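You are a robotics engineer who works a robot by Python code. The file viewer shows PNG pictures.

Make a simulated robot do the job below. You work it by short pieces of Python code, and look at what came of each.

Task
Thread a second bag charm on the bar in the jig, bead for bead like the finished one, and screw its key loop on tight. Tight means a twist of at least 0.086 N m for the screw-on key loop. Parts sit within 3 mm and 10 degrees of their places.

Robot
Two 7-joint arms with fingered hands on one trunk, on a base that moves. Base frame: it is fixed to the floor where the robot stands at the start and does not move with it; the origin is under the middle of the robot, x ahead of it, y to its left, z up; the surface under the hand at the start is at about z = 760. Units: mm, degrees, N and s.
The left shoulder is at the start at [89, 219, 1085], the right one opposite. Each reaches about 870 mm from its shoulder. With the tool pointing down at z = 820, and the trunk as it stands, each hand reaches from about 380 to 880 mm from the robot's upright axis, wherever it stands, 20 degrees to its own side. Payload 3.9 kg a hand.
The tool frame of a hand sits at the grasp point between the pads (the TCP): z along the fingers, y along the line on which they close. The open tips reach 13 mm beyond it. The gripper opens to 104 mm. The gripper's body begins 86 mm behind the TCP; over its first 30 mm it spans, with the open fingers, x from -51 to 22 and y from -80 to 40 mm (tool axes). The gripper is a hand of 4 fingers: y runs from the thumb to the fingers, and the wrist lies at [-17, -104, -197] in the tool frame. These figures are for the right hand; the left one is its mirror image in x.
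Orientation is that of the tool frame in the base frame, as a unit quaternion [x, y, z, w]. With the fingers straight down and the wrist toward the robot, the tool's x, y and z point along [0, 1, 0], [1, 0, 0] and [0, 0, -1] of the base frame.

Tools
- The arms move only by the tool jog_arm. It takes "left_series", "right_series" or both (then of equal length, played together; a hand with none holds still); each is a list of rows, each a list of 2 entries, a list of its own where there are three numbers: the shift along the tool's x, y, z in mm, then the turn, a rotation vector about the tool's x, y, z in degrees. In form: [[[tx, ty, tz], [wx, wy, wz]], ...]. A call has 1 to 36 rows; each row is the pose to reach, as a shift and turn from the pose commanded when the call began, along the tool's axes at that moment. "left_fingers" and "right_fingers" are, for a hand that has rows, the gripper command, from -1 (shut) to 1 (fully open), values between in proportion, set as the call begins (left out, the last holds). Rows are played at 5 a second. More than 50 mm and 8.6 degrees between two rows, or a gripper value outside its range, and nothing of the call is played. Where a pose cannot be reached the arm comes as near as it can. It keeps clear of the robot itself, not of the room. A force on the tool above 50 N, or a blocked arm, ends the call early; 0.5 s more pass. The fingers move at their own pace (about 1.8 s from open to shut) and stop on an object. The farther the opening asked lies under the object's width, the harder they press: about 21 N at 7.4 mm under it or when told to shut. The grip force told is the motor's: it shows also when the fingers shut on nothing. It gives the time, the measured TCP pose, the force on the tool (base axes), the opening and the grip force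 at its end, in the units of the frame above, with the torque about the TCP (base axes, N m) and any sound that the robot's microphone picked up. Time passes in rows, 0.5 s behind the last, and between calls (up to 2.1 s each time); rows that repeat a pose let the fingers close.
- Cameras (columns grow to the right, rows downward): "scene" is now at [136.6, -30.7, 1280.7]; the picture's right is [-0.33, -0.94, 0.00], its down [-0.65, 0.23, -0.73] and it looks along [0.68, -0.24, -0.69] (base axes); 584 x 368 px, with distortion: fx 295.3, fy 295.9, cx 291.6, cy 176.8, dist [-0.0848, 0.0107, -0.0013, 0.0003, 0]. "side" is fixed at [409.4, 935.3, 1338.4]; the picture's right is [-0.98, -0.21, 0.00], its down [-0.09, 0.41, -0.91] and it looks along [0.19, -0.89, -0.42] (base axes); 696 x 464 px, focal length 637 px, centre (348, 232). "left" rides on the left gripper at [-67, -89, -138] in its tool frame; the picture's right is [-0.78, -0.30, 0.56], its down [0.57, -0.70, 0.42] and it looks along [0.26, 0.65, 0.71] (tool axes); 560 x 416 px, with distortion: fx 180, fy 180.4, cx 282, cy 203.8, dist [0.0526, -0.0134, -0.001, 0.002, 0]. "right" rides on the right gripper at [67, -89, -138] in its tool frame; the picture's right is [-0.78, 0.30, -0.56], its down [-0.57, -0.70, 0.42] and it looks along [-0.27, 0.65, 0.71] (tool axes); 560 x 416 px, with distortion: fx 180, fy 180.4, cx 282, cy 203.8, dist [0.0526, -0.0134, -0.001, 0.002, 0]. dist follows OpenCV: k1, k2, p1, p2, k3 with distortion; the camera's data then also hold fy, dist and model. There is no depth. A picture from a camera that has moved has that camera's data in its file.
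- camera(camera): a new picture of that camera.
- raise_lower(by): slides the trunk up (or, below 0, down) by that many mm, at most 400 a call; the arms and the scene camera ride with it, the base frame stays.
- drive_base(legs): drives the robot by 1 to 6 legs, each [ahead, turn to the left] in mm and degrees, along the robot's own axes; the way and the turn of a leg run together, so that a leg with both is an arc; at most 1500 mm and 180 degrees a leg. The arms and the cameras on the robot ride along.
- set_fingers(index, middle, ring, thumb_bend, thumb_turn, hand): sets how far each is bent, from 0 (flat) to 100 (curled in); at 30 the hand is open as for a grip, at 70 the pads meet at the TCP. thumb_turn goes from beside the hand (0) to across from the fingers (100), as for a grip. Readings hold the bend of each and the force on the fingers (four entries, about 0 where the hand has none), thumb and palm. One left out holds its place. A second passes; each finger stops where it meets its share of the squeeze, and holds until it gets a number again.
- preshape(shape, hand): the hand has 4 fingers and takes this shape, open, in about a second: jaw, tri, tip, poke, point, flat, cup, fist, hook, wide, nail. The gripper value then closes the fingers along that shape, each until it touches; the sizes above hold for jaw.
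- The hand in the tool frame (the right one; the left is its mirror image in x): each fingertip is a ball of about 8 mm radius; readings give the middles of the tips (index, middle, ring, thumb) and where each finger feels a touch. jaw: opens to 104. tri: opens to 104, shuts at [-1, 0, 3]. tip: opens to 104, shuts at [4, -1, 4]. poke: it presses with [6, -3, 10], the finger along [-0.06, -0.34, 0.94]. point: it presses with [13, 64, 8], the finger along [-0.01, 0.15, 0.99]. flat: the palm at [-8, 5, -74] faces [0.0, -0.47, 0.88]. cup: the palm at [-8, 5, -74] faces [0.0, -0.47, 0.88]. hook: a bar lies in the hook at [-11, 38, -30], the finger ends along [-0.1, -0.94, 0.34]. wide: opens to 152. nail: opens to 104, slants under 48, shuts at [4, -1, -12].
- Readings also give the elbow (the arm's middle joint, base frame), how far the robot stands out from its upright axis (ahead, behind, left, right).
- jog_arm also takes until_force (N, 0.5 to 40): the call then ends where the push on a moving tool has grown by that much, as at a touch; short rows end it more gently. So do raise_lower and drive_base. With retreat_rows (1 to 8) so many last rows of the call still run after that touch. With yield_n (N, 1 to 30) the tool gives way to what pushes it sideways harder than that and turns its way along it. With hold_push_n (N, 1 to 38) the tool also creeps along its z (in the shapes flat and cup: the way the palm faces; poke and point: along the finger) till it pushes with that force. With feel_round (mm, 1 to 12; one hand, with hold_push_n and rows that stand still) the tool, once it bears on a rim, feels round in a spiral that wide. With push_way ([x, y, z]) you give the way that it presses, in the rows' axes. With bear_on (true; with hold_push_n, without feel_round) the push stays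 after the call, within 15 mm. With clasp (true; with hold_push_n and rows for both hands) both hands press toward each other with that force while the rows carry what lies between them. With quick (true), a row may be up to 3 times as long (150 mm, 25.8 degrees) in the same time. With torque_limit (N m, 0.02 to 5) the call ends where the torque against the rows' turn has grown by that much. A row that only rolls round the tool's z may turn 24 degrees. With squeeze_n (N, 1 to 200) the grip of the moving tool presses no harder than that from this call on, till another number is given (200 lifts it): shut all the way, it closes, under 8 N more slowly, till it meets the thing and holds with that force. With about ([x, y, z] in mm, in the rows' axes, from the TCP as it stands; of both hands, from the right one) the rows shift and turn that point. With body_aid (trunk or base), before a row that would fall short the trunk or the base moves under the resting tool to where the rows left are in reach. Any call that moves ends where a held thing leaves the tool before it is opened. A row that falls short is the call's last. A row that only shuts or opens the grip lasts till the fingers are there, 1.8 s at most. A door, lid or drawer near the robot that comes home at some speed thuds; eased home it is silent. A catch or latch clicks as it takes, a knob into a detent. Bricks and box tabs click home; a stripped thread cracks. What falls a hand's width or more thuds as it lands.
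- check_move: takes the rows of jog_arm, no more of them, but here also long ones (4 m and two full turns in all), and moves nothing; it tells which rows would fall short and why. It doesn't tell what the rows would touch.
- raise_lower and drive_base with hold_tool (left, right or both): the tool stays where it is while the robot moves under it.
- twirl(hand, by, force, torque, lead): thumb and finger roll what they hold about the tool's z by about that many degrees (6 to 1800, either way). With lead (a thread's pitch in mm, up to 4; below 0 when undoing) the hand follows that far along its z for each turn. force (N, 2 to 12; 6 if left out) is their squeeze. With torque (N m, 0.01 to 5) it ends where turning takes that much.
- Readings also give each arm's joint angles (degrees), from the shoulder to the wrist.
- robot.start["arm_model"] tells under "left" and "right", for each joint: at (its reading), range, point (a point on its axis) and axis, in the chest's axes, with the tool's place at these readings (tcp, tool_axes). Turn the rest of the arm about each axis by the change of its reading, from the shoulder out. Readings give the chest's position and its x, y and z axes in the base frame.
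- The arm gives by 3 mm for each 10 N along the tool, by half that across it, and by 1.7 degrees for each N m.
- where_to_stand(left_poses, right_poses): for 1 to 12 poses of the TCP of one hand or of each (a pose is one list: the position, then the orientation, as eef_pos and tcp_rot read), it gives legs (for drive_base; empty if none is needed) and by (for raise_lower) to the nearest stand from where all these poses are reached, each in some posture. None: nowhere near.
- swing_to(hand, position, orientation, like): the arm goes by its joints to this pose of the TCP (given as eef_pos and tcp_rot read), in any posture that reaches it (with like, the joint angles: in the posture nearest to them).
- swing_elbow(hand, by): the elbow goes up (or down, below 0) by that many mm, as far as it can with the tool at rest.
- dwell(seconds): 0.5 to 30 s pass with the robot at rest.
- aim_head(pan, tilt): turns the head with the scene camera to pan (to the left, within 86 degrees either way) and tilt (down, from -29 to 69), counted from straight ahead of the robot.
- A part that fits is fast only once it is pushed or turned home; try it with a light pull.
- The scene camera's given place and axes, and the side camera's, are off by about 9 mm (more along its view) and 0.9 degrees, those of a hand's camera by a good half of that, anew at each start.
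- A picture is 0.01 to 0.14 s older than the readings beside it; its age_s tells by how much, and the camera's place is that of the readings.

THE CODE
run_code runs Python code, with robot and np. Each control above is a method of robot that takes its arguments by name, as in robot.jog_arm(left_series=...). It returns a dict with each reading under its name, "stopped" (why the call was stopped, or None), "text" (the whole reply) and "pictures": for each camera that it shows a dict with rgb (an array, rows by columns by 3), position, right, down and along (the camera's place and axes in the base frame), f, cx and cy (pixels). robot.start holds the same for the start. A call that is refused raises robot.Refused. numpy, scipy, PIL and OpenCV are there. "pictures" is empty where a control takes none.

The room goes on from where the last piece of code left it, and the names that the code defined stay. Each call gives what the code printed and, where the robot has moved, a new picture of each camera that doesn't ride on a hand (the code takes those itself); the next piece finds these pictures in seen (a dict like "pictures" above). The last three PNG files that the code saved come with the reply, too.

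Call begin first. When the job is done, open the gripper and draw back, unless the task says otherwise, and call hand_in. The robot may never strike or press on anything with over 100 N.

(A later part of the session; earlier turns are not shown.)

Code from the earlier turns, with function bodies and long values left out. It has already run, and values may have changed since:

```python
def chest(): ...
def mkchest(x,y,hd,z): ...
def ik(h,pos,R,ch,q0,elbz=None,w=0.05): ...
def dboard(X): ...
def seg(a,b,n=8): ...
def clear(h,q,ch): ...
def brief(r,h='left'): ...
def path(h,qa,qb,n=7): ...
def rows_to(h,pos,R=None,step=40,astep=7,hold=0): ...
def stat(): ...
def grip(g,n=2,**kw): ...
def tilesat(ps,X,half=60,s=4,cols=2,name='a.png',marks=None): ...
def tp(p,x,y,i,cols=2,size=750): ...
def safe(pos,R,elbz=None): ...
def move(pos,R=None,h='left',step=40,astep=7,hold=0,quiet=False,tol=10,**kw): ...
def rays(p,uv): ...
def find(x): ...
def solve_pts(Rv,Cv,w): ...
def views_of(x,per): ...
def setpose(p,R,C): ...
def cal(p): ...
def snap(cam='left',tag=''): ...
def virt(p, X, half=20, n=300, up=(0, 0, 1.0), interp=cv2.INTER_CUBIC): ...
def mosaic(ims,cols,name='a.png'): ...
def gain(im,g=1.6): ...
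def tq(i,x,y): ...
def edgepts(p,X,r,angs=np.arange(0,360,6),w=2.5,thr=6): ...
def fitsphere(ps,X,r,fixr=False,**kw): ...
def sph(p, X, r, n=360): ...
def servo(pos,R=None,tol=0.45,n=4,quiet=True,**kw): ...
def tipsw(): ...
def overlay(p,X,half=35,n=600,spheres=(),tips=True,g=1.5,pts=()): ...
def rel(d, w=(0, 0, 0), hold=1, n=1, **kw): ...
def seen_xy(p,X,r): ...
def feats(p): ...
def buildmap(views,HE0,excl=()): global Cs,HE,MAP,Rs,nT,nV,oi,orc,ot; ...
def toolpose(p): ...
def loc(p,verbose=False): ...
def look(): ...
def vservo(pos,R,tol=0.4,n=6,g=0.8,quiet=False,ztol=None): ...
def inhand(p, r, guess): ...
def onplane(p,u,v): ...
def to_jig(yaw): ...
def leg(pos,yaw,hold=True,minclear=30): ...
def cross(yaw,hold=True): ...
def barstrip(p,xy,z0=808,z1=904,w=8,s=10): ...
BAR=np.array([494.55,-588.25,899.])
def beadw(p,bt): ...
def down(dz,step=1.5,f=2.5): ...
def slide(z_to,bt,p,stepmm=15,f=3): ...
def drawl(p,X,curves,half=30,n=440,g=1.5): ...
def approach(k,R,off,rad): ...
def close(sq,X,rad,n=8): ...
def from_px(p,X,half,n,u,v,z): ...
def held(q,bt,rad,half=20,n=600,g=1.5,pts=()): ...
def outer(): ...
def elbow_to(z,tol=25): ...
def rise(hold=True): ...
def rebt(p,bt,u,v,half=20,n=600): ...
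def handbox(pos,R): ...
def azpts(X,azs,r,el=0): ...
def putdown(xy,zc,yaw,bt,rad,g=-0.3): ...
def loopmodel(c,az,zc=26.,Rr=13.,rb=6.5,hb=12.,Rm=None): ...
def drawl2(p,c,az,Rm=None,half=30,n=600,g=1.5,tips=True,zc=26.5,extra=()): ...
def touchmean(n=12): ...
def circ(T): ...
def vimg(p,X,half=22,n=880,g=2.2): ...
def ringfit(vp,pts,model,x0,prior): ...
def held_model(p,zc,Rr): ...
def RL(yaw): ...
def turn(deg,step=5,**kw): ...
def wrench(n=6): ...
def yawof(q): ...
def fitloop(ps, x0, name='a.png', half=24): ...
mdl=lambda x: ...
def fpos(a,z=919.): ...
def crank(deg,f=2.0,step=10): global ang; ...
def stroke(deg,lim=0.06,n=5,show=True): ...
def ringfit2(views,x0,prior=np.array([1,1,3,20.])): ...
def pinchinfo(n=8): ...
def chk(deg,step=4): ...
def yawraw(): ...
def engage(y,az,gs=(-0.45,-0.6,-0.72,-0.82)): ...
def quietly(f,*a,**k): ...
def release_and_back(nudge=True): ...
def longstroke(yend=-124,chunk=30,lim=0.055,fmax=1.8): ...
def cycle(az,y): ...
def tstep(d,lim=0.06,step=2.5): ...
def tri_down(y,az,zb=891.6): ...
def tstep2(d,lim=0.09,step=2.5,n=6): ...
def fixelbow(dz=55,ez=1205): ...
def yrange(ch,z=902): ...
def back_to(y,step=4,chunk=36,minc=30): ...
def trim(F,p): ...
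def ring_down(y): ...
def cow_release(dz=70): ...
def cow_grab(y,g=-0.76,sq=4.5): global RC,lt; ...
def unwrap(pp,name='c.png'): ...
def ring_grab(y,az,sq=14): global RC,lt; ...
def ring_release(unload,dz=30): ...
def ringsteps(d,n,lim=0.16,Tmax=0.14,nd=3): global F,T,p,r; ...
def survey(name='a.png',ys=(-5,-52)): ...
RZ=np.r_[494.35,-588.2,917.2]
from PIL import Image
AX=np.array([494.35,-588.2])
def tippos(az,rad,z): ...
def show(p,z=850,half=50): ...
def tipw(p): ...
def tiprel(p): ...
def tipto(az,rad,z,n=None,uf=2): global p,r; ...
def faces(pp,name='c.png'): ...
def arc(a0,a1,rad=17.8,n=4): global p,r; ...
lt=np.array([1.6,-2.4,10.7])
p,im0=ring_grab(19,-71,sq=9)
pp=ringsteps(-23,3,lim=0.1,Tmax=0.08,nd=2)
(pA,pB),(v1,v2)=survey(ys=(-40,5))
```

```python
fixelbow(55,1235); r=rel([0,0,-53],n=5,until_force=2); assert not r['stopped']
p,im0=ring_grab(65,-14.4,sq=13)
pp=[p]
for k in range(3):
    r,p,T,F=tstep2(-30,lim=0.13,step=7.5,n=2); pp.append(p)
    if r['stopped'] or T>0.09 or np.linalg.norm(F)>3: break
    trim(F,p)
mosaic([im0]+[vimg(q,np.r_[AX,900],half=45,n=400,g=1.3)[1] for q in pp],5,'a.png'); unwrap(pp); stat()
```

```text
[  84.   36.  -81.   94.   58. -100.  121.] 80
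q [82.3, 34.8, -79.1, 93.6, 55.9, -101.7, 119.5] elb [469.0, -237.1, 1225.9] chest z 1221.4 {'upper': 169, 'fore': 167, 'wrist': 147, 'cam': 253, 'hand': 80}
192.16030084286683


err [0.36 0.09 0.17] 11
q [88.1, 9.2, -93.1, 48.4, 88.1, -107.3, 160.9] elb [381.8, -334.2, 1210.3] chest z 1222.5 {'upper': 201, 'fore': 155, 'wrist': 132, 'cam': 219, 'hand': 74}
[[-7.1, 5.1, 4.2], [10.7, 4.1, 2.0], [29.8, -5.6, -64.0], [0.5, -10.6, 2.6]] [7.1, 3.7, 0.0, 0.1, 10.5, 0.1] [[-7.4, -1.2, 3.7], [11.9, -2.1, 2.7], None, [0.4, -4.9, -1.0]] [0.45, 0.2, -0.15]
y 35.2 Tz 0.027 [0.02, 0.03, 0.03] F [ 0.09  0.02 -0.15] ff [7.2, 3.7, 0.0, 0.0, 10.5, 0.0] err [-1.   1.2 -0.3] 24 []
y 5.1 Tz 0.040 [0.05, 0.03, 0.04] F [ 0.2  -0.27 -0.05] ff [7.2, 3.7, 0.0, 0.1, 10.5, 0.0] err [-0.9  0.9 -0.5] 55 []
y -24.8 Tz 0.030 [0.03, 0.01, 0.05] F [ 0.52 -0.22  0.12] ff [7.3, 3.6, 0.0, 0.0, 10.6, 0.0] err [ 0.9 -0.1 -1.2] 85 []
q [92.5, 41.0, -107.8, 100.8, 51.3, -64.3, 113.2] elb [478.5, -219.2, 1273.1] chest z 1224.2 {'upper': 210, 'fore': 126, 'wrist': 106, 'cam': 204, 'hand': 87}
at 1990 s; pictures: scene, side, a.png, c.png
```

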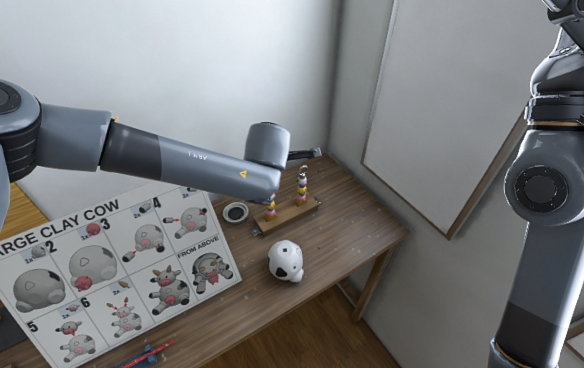

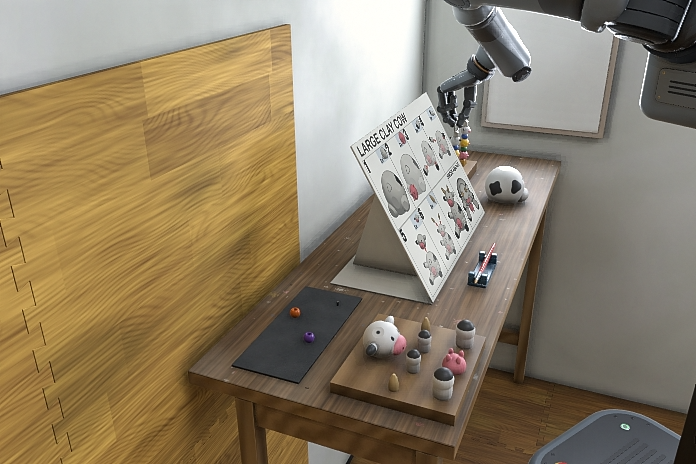

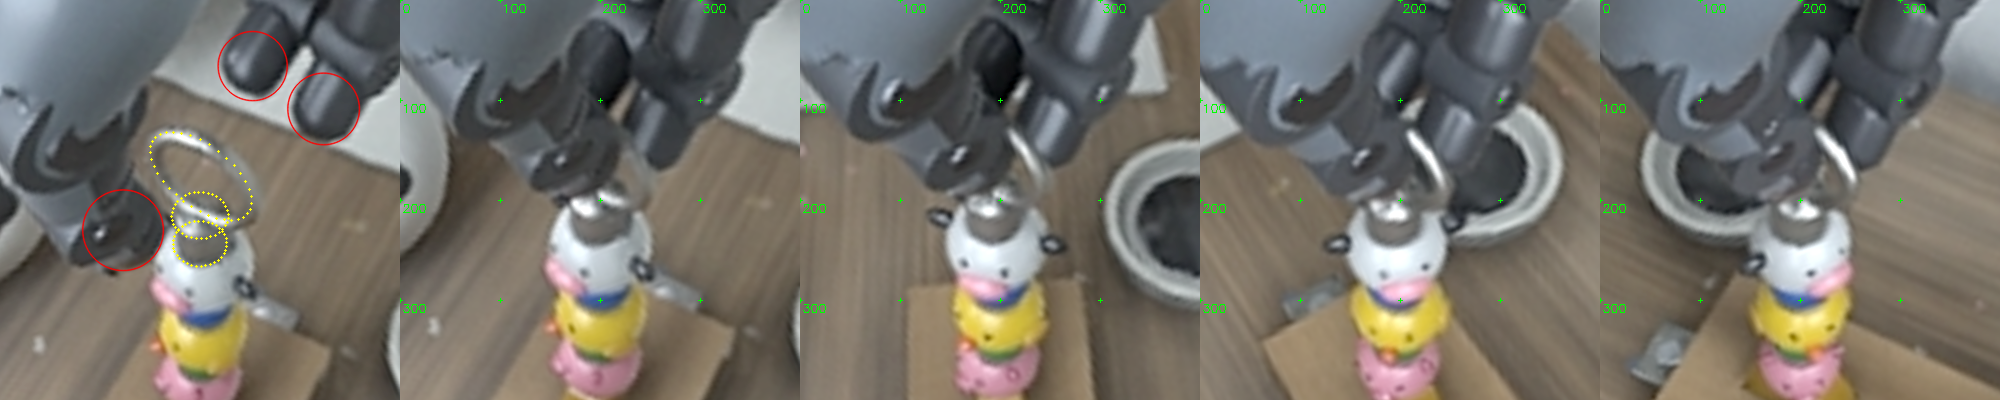

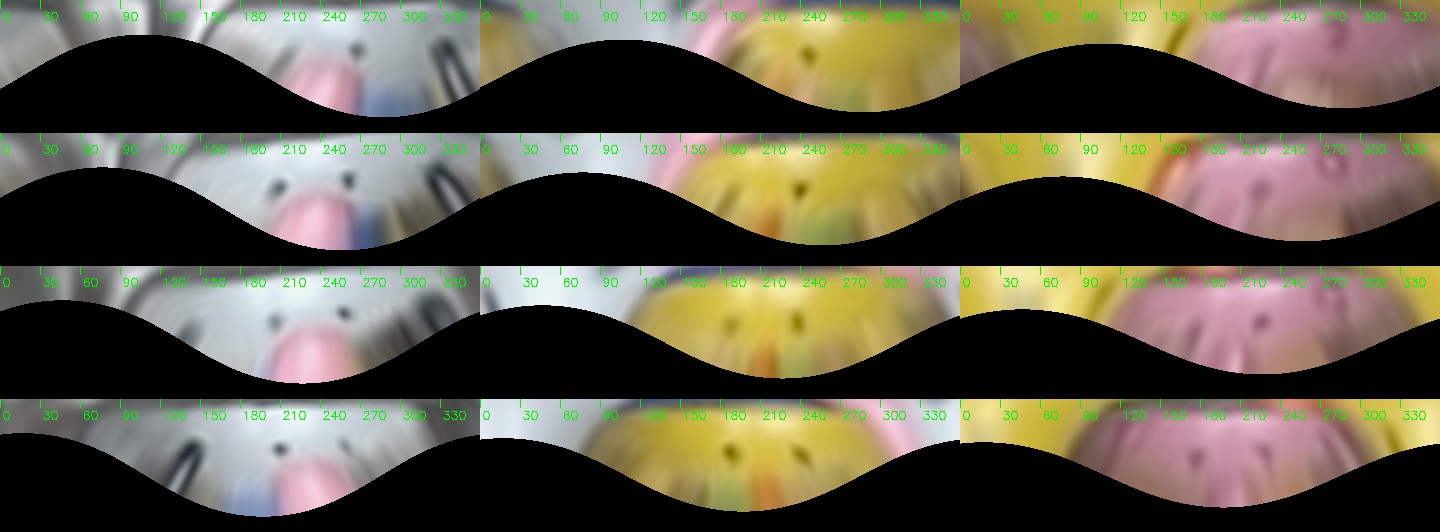

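```python
pp=ringsteps(-23,4,lim=0.14,Tmax=0.10,nd=2)
mosaic([vimg(q,np.r_[AX,900],half=45,n=400,g=1.3)[1] for q in pp],4,'b.png'); unwrap(pp); stat()
```

```text
y -47.9 Tz 0.047 [0.05, 0.06, 0.03] F [ 0.54 -0.32 -0.02] ff [7.6, 3.7, 0.0, 0.1, 11.2, 0.0] err [ 1.3 -0.3 -0.3] 77 []
y -70.9 Tz 0.077 [0.12, 0.07, 0.04] F [ 0.45 -0.2  -0.08] ff [8.1, 2.9, 0.1, 0.1, 10.9, 0.0] err [ 1.3 -1.2 -0.4] 50 []
y -94.0 Tz 0.063 [0.06, 0.08, 0.05] F [-0.03 -0.42  0.14] ff [8.1, 3.0, 0.1, 0.0, 11.5, 0.0] err [-0.5 -0.2 -1.5] 27 []
y -117.0 Tz 0.100 [0.1, 0.12, 0.08] F [-0.16 -0.43  0.54] ff [10.0, 1.7, 0.1, 0.1, 11.1, 0.0] err [-1.2 -0.3 -1.4] 15 []
q [83.8, 47.8, -90.7, 84.9, 118.6, -39.0, -36.8] elb [490.1, -181.0, 1248.5] chest z 1223.7 {'upper': 184, 'fore': 54, 'wrist': 54, 'cam': 63, 'hand': 74}
at 2006 s; pictures: scene, side, b.png, c.png
```

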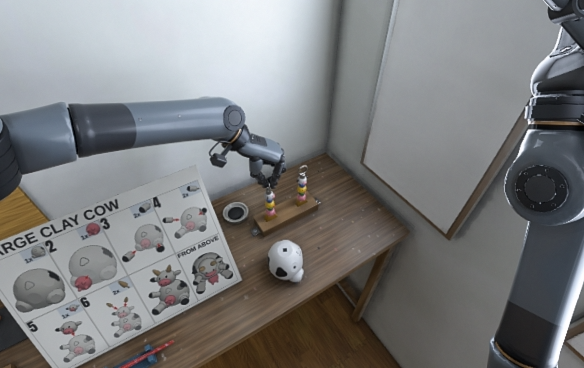

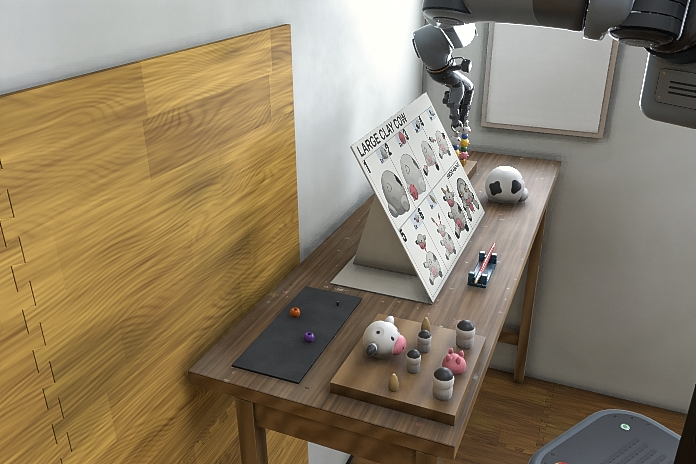

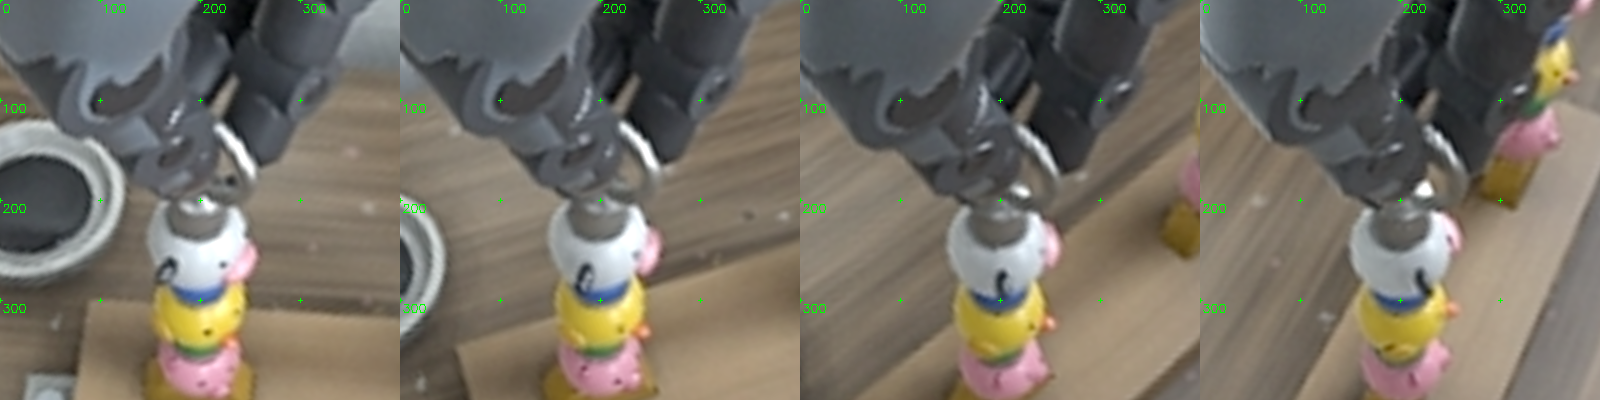

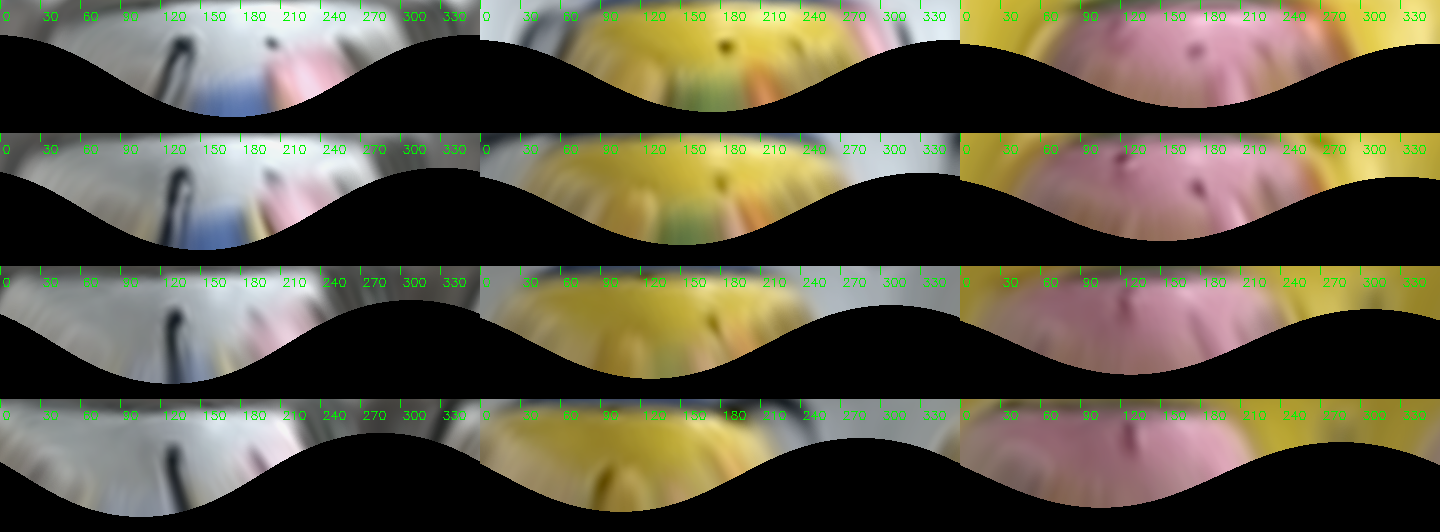

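```python
ring_release(9,dz=33)
(pA,pB),(v1,v2)=survey(ys=(-40,5)); stat(); print(pA['nin'],pB['nin'],beadw(pB,lt))
```

```text
yaw -108.1 t 2007.5 stop None | pos [491.3, -590.3, 925.8] F [0.1, -1.3, 0.2] T [-0.06, 0.0, 0.02] open 0.1 grip 12.8
["left joints allow a turn about the tool's z of: [60.0, 0.0]"]


q [99.3, 33.0, -106.3, 94.1, 70.6, -81.3, 131.9] elb [447.1, -261.8, 1298.1] chest z 1223.4 {'upper': 240, 'fore': 173, 'wrist': 126, 'cam': 235, 'hand': 80}
106 77 [ 491.39 -587.95  950.34]
at 2020 s; pictures: scene, side, a.png, c.png
```

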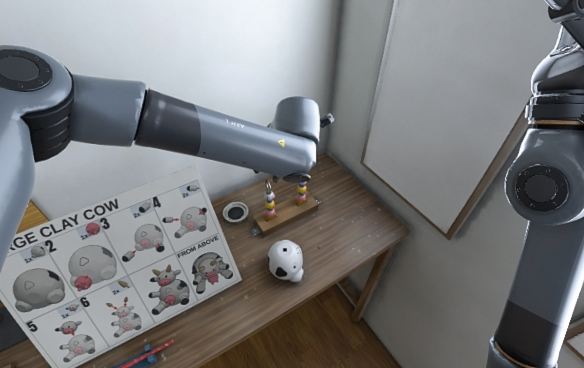

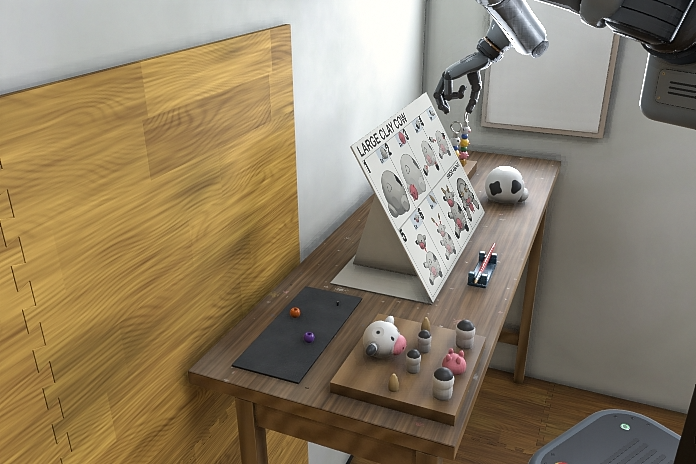

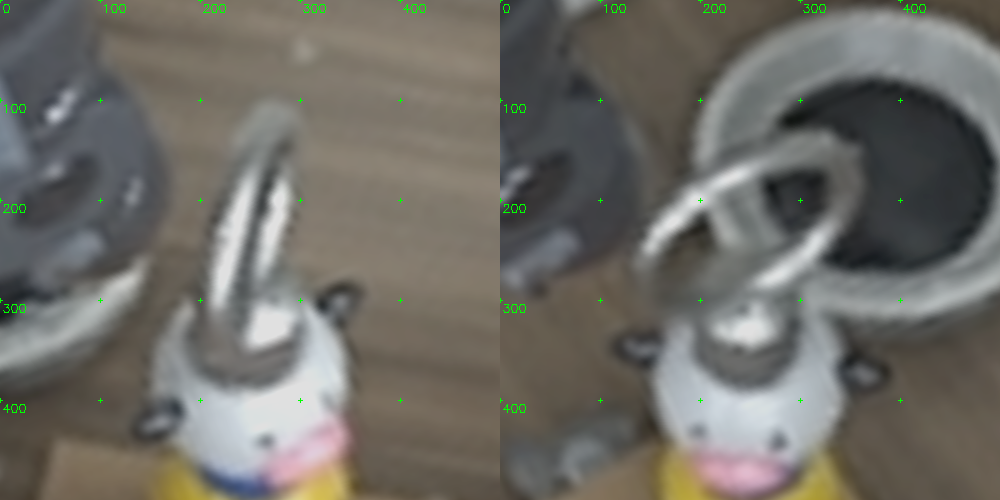

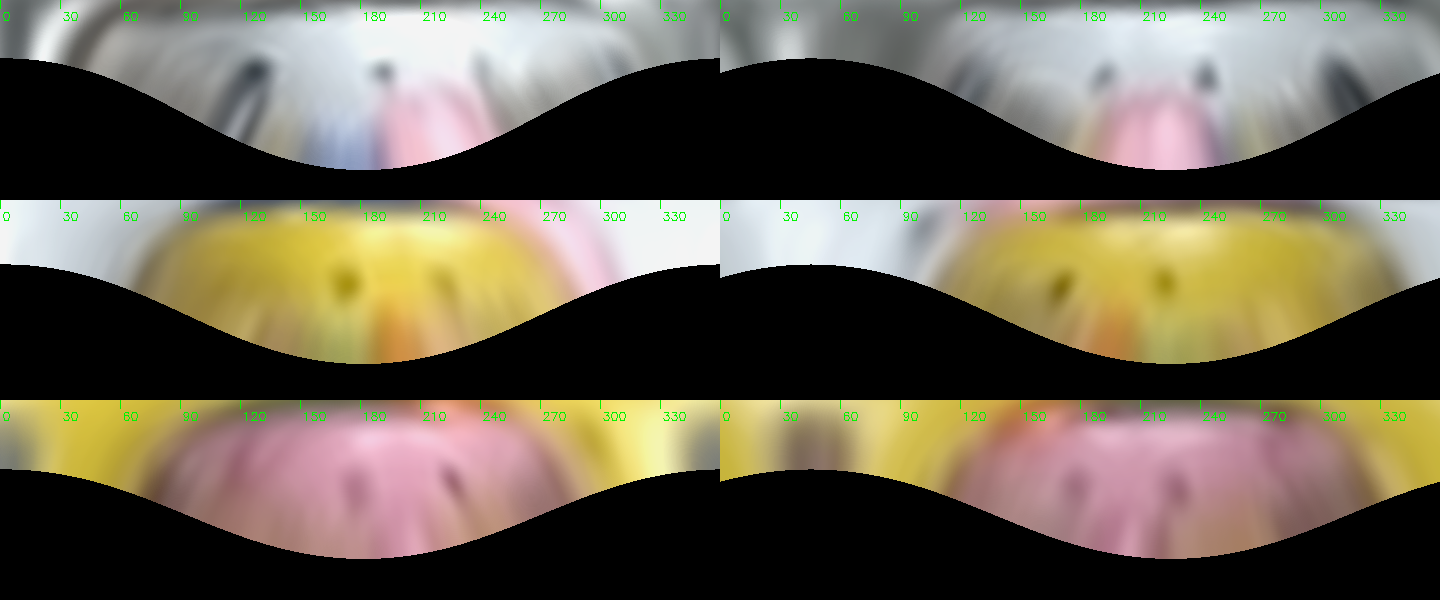

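```python
fixelbow(55,1235); r=rel([0,0,-57],n=5,until_force=2); assert not r['stopped']
p,im0=ring_grab(65,-15,sq=17)
pp=[p]; T0=wrench(4)
for k in range(4):
    r,p,T,F=tstep2(-12,lim=0.16,step=1,n=3); pp.append(p); print('   ',r['left_fingertips'])
    if r['stopped'] or T>0.13 or np.linalg.norm(F)>3: break
    trim(F,p)
mosaic([vimg(q,np.r_[AX,900],half=45,n=400,g=1.3)[1] for q in pp],5,'a.png'); unwrap(pp); stat()
```

```text
[  84.   35.  -81.   94.   57. -100.  121.] 81
q [81.6, 34.8, -78.5, 94.2, 54.3, -101.7, 119.9] elb [470.5, -239.7, 1221.4] chest z 1223.3 {'upper': 167, 'fore': 166, 'wrist': 148, 'cam': 255, 'hand': 82}
193.73240069144563


err [-0.92  0.12  0.11] 9
q [88.2, 9.1, -93.5, 48.2, 88.8, -107.1, 160.7] elb [381.0, -337.0, 1210.4] chest z 1223.0 {'upper': 201, 'fore': 154, 'wrist': 131, 'cam': 218, 'hand': 74}
[[-7.5, 5.0, 5.2], [11.1, 3.8, 1.0], [29.9, -3.6, -63.7], [-0.5, -9.9, 2.7]] [10.0, 6.5, 0.0, 0.0, 16.6, 0.0] [[-8.7, -0.3, 3.9], [10.6, -1.7, 2.0], None, [1.5, -5.0, -0.1]] [-0.01, 0.36, -0.16]
F [-0.1   0.5  -0.02] T 0.055 -0.012 0.040 +- 0.011 ff [9.8, 7.0, 0.1, 0.0, 16.9, 0.0]
y 53.1 Tz 0.075 [0.1, 0.09, 0.04, 0.07] F [-0.23  0.59  0.01] ff [10.9, 5.7, 0.1, 0.0, 15.7, 0.0] err [ 0.  -1.   0.8] 17 []
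    [[-7.2, 5.5, 5.5], [11.3, 1.3, 1.2], [29.6, -4.1, -65.9], [-1.1, -8.7, 1.5]]
y 41.2 Tz 0.103 [0.12, 0.08, 0.12, 0.09] F [ 0.25  0.69 -0.18] ff [10.7, 6.0, 0.0, 0.1, 16.5, 0.0] err [0.8 0.5 1. ] 24 []
    [[-7.2, 4.2, 3.3], [11.3, 1.3, 1.2], [29.6, -4.1, -65.9], [0.0, -9.7, 3.0]]
y 29.2 Tz 0.088 [0.11, 0.1, 0.07, 0.07] F [ 0.47  0.67 -0.07] ff [11.4, 6.4, 0.0, 0.0, 17.2, 0.0] err [0.2 0.5 0. ] 25 []
    [[-7.0, 3.4, 4.7], [11.3, 1.3, 1.2], [29.6, -4.1, -65.9], [-0.3, -9.3, 2.5]]
y 17.3 Tz 0.107 [0.16, 0.1, 0.06, 0.11] F [ 0.48  0.38 -0.12] ff [11.6, 5.7, 0.0, 0.0, 16.7, 0.0] err [1.5 0.6 0.5] 28 []
    [[-6.7, 4.9, 4.7], [11.3, 1.3, 1.2], [29.6, -4.1, -65.9], [-0.3, -9.3, 2.5]]
q [91.6, 27.4, -101.1, 84.7, 70.7, -89.2, 137.9] elb [442.5, -278.2, 1251.2] chest z 1222.5 {'upper': 201, 'fore': 148, 'wrist': 123, 'cam': 230, 'hand': 73}
at 2059 s; pictures: scene, side, a.png, c.png
```

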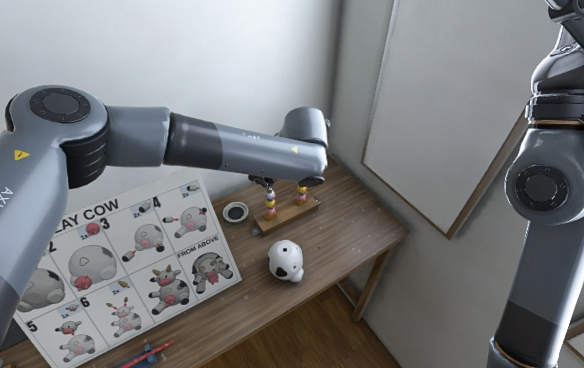

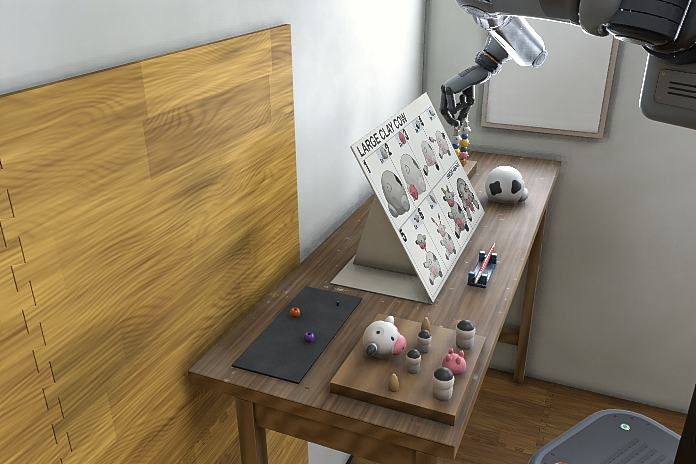

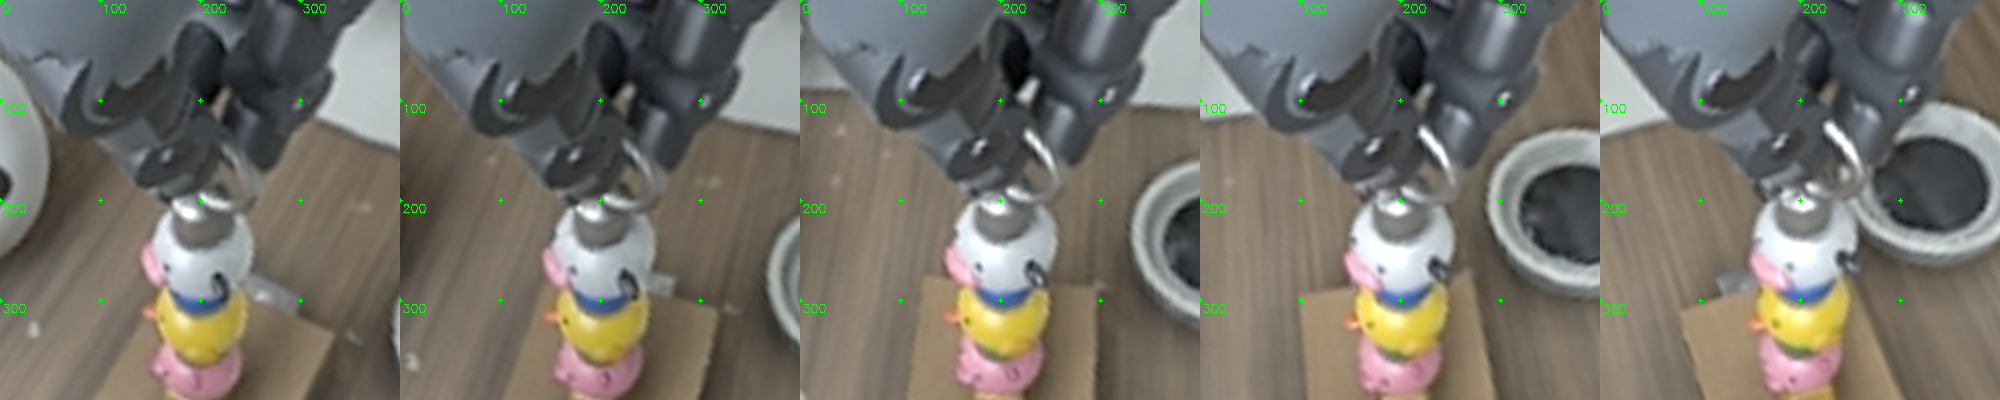

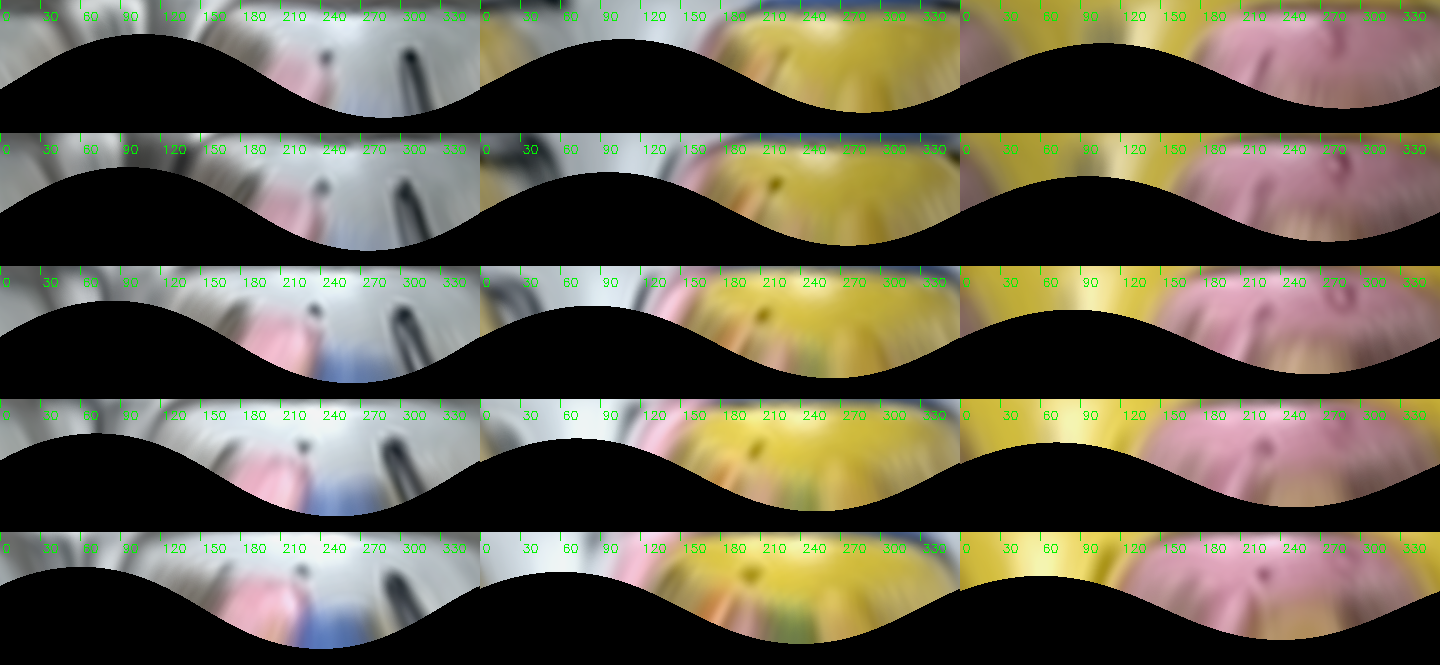

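```python
pp=[]
for k in range(4):
    r,p,T,F=tstep2(-10,lim=0.1,step=1,n=6); pp.append(p); print('   ',r['left_fingertips'])
    if r['stopped'] or T>0.135 or np.linalg.norm(F)>3: break
    trim(F,p)
mosaic([vimg(q,np.r_[AX,900],half=45,n=450,g=1.3)[1] for q in pp],4,'a.png'); unwrap(pp); stat()
```

```text
y 7.7 Tz 0.116 [0.09, 0.13, 0.15, 0.13, 0.14, 0.1, 0.07] F [ 0.75  0.35 -0.95] ff [11.9, 5.0, 0.1, 0.1, 16.2, 0.0] err [-0.9  0.7  0.9] 56 []
    [[-8.2, 5.1, 5.4], [11.3, 1.3, 1.2], [29.6, -4.1, -65.9], [-0.3, -9.3, 2.5]]
y -2.6 Tz 0.117 [0.13, 0.09, 0.12, 0.14, 0.12, 0.1, 0.12] F [ 0.78  0.32 -0.05] ff [11.7, 5.0, 0.0, 0.0, 15.9, 0.1] err [-0.6 -0.9  0.4] 70 []
    [[-6.7, 3.6, 4.8], [10.9, 0.6, 1.3], [29.6, -4.1, -65.9], [-0.3, -9.3, 2.5]]
y -12.9 Tz 0.120 [0.14, 0.14, 0.12, 0.1, 0.13, 0.1, 0.11] F [ 0.88  0.12 -0.02] ff [12.4, 5.0, 0.1, 0.0, 15.9, 0.1] err [ 0.3 -0.1  0.3] 92 []
    [[-6.7, 3.6, 4.8], [11.9, 2.2, 0.8], [29.6, -4.1, -65.9], [-0.3, -9.3, 2.5]]
y -22.6 Tz 0.131 [0.16, 0.15, 0.14, 0.14, 0.14, 0.11, 0.08] F [0.93 0.17 0.1 ] ff [12.2, 4.2, 0.1, 0.0, 15.4, 0.1] err [0.7 0.4 0. ] 111 []
    [[-7.0, 4.0, 4.4], [10.5, 1.1, 0.3], [29.6, -4.1, -65.9], [-0.3, -9.3, 2.5]]
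q [93.1, 40.5, -107.3, 100.5, 53.3, -66.1, 114.0] elb [476.0, -222.4, 1274.7] chest z 1220.9 {'upper': 209, 'fore': 128, 'wrist': 107, 'cam': 205, 'hand': 89}
at 2085 s; pictures: scene, side, a.png, c.png
```

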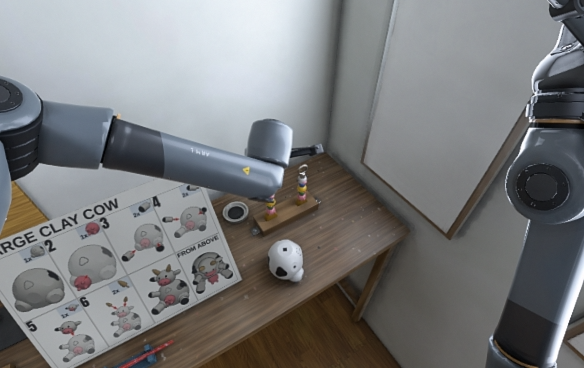

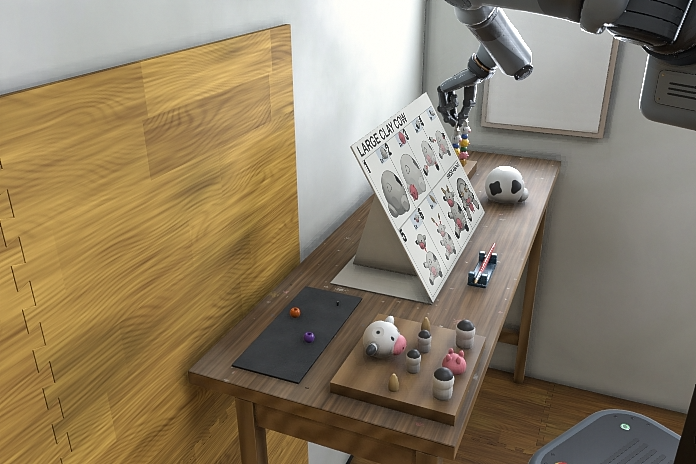

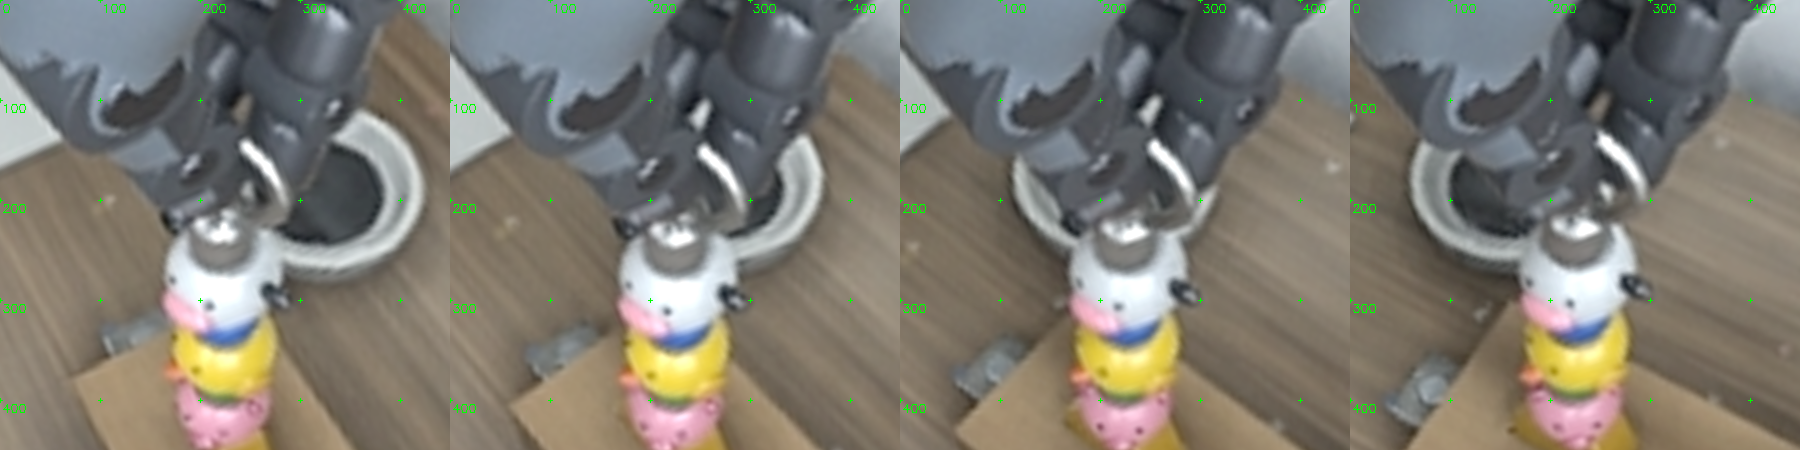

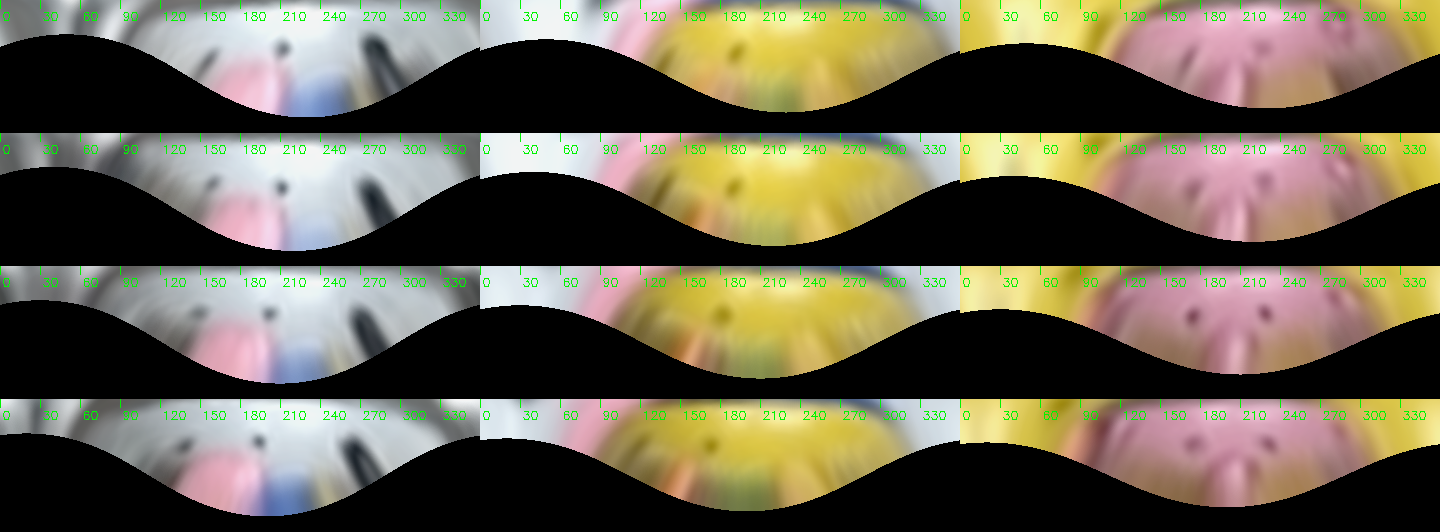

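```python
r=grip(-1,4,squeeze_n=20); print(r['left_fingertips'],r['left_finger forces'],r['left_touch']); wrench(4)
pp=[look()]
for k in range(3):
    r,p,T,F=tstep2(-6,lim=0.1,step=3,n=8); pp.append(p); print('   ',r['left_fingertips'],r['left_touch'])
    if r['stopped'] or T>0.19 or np.linalg.norm(F)>3: break
mosaic([vimg(q,np.r_[AX,905],half=35,n=450,g=1.3)[1] for q in pp],4,'a.png'); unwrap(pp); stat()
```

```text
[[-6.8, 3.6, 4.4], [10.5, 1.1, 0.3], [29.6, -4.1, -65.9], [-0.2, -7.9, 2.0]] [14.5, 6.1, 0.1, 0.1, 19.0, 0.0] [[-9.3, -0.2, 3.0], [9.9, -4.4, 0.8], None, [1.0, -6.9, -4.0]]
F [ 1.15  0.12 -0.08] T 0.010 -0.108 0.083 +- 0.007 ff [13.8, 6.4, 0.0, 0.0, 18.8, 0.0]
y -28.8 Tz 0.124 [0.16, 0.14, 0.15, 0.12, 0.14, 0.12, 0.09, 0.08, 0.12] F [ 1.14 -0.04 -0.47] ff [13.5, 6.3, 0.0, 0.0, 18.3, 0.0] err [ 0.2 -0.1  1. ] 89 []
    [[-7.0, 4.0, 4.0], [10.5, 1.1, 0.3], [29.6, -4.1, -65.9], [-0.2, -7.9, 2.0]] [[-10.2, -0.8, 3.2], [9.8, -4.6, 0.8], None, [2.2, -5.3, -3.4]]
y -34.5 Tz 0.124 [0.13, 0.14, 0.14, 0.13, 0.11, 0.14, 0.14, 0.12, 0.07] F [ 1.04  0.07 -0.11] ff [14.3, 6.3, 0.0, 0.0, 18.8, 0.0] err [0.7 0.4 0.7] 93 []
    [[-7.2, 3.1, 3.7], [10.7, 0.9, -0.3], [29.6, -4.1, -65.9], [-0.2, -7.9, 2.0]] [[-9.6, 0.8, 1.9], [9.6, -5.1, -0.3], None, [1.1, -6.1, -4.1]]
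y -40.8 Tz 0.131 [0.12, 0.2, 0.16, 0.14, 0.13, 0.08, 0.13, 0.12, 0.1] F [ 1.09 -0.11  0.08] ff [14.7, 4.7, 0.0, 0.1, 18.6, 0.0] err [-0.2  0.  -0.1] 82 []
    [[-7.2, 3.1, 3.7], [10.7, 0.5, 0.9], [29.6, -4.1, -65.9], [0.2, -8.5, 2.7]] [[-10.1, 0.8, 2.4], [9.5, -5.0, 0.6], None, [0.3, -6.1, -4.2]]
q [92.7, 45.6, -109.2, 103.3, 47.4, -53.2, 100.8] elb [482.0, -198.0, 1279.6] chest z 1221.9 {'upper': 212, 'fore': 111, 'wrist': 97, 'cam': 185, 'hand': 69}
at 2103 s; pictures: scene, side, a.png, c.png
```

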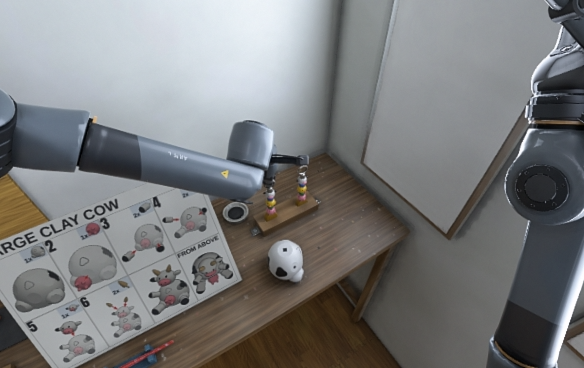

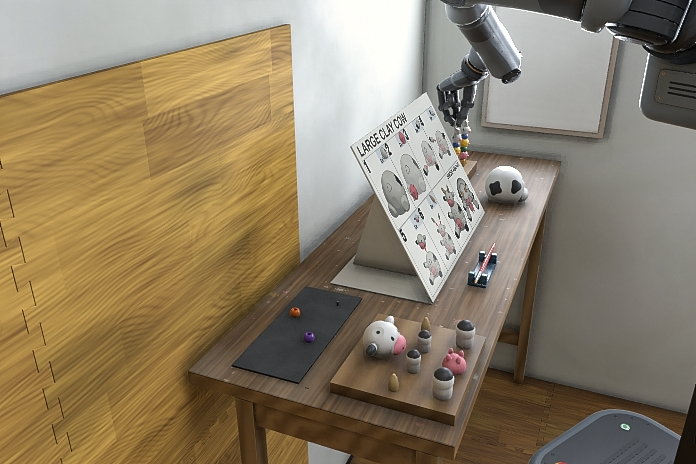

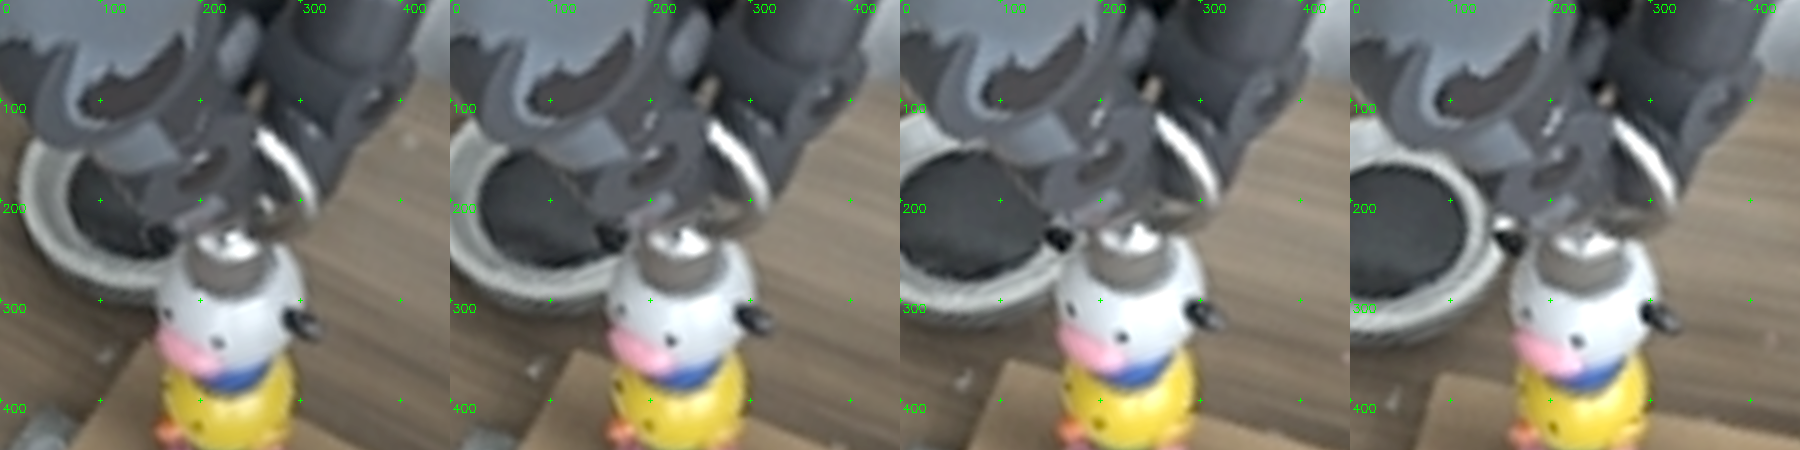

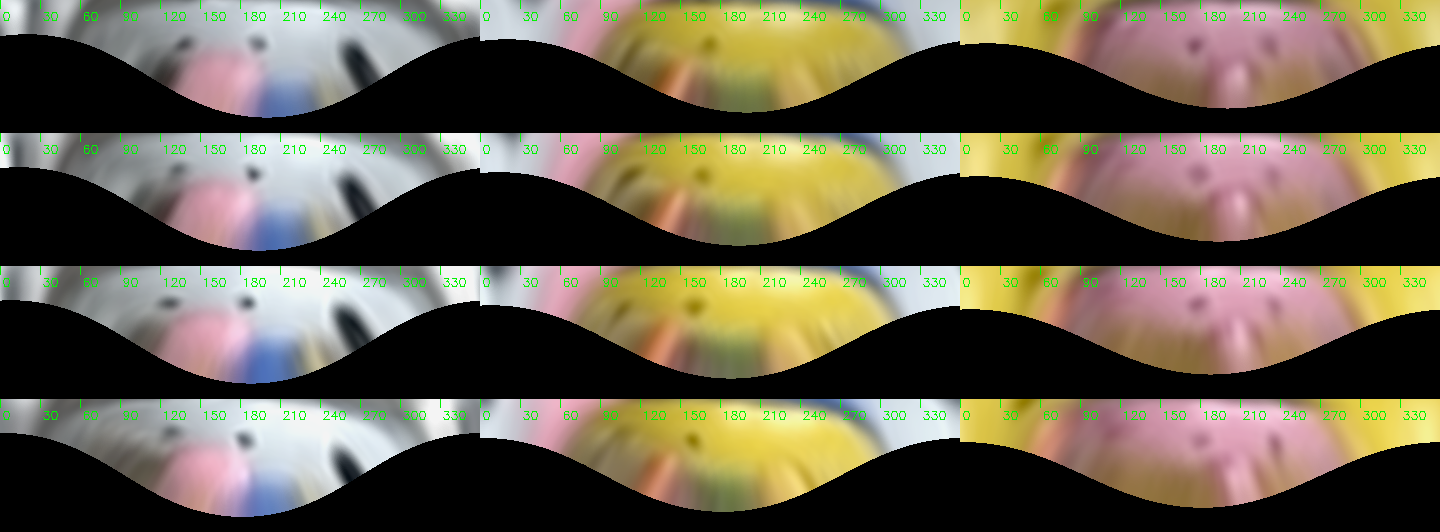

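```python
r=rel([1.2,0,0],n=2); wrench(8)
p=look(); print(beadw(p,lt)-RZ,yawof(p))
vp,im=vimg(p,np.r_[AX,910],half=28,n=900,g=1.5); Image.fromarray(im).save('a.png')
```

```text
F [ 0.77 -0.28  0.1 ] T -0.025 -0.094 0.092 +- 0.006 ff [13.2, 6.0, 0.0, 0.0, 18.3, 0.0]
[ 1.02 -0.53 -0.01] -40.84618924758443
at 2107 s; pictures: scene, side, a.png
```

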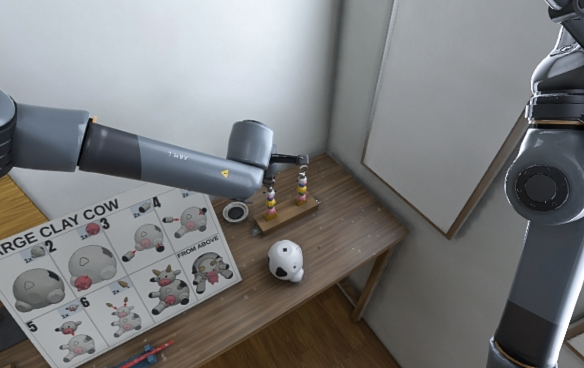

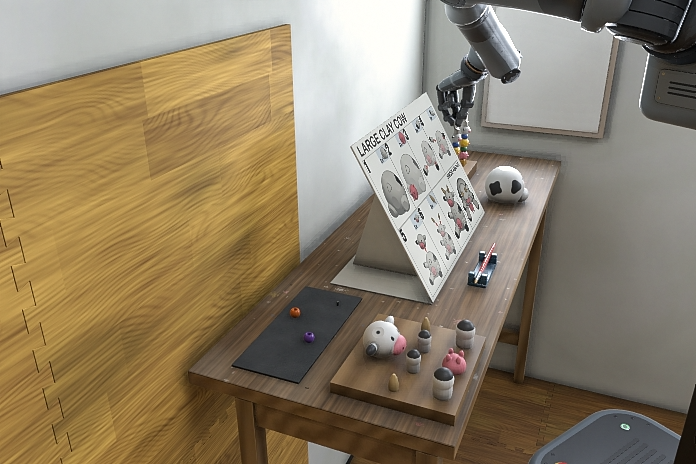

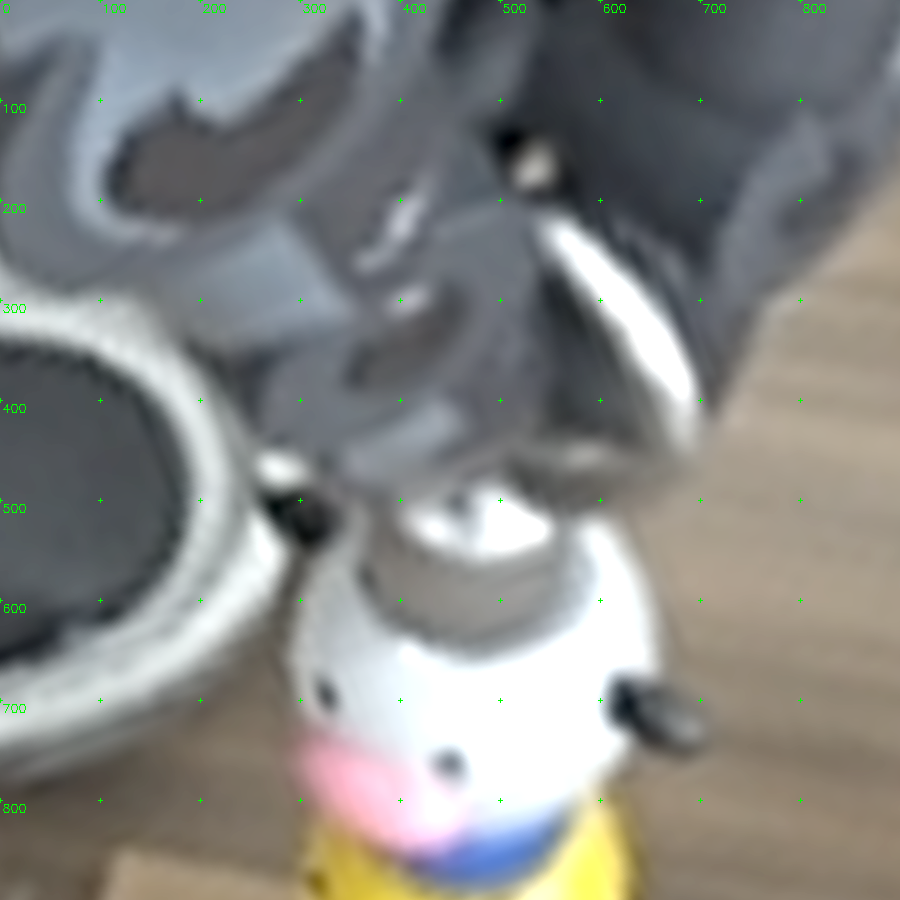

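```python
x=ringfit2([(vp,[(550,225),(600,275),(650,340),(680,400),(675,455),(620,480),(540,470)])],np.r_[AX[0],AX[1]-1.2,890.7,-118],prior=np.array([0.6,0.5,0.5,20.]))
mosaic([drawl2(p,np.array([AX[0],AX[1]-1.2,890.7]),a,half=28,n=600,g=1.4,tips=False,zc=26.4) for a in (-107,-117,-127)],3,'a.png')
```

```text
[ 496.28 -590.27  891.74 -112.38] [0.41 0.26 0.45 3.17] rms 1.6666432428050493
at 2107 s; pictures: a.png
```

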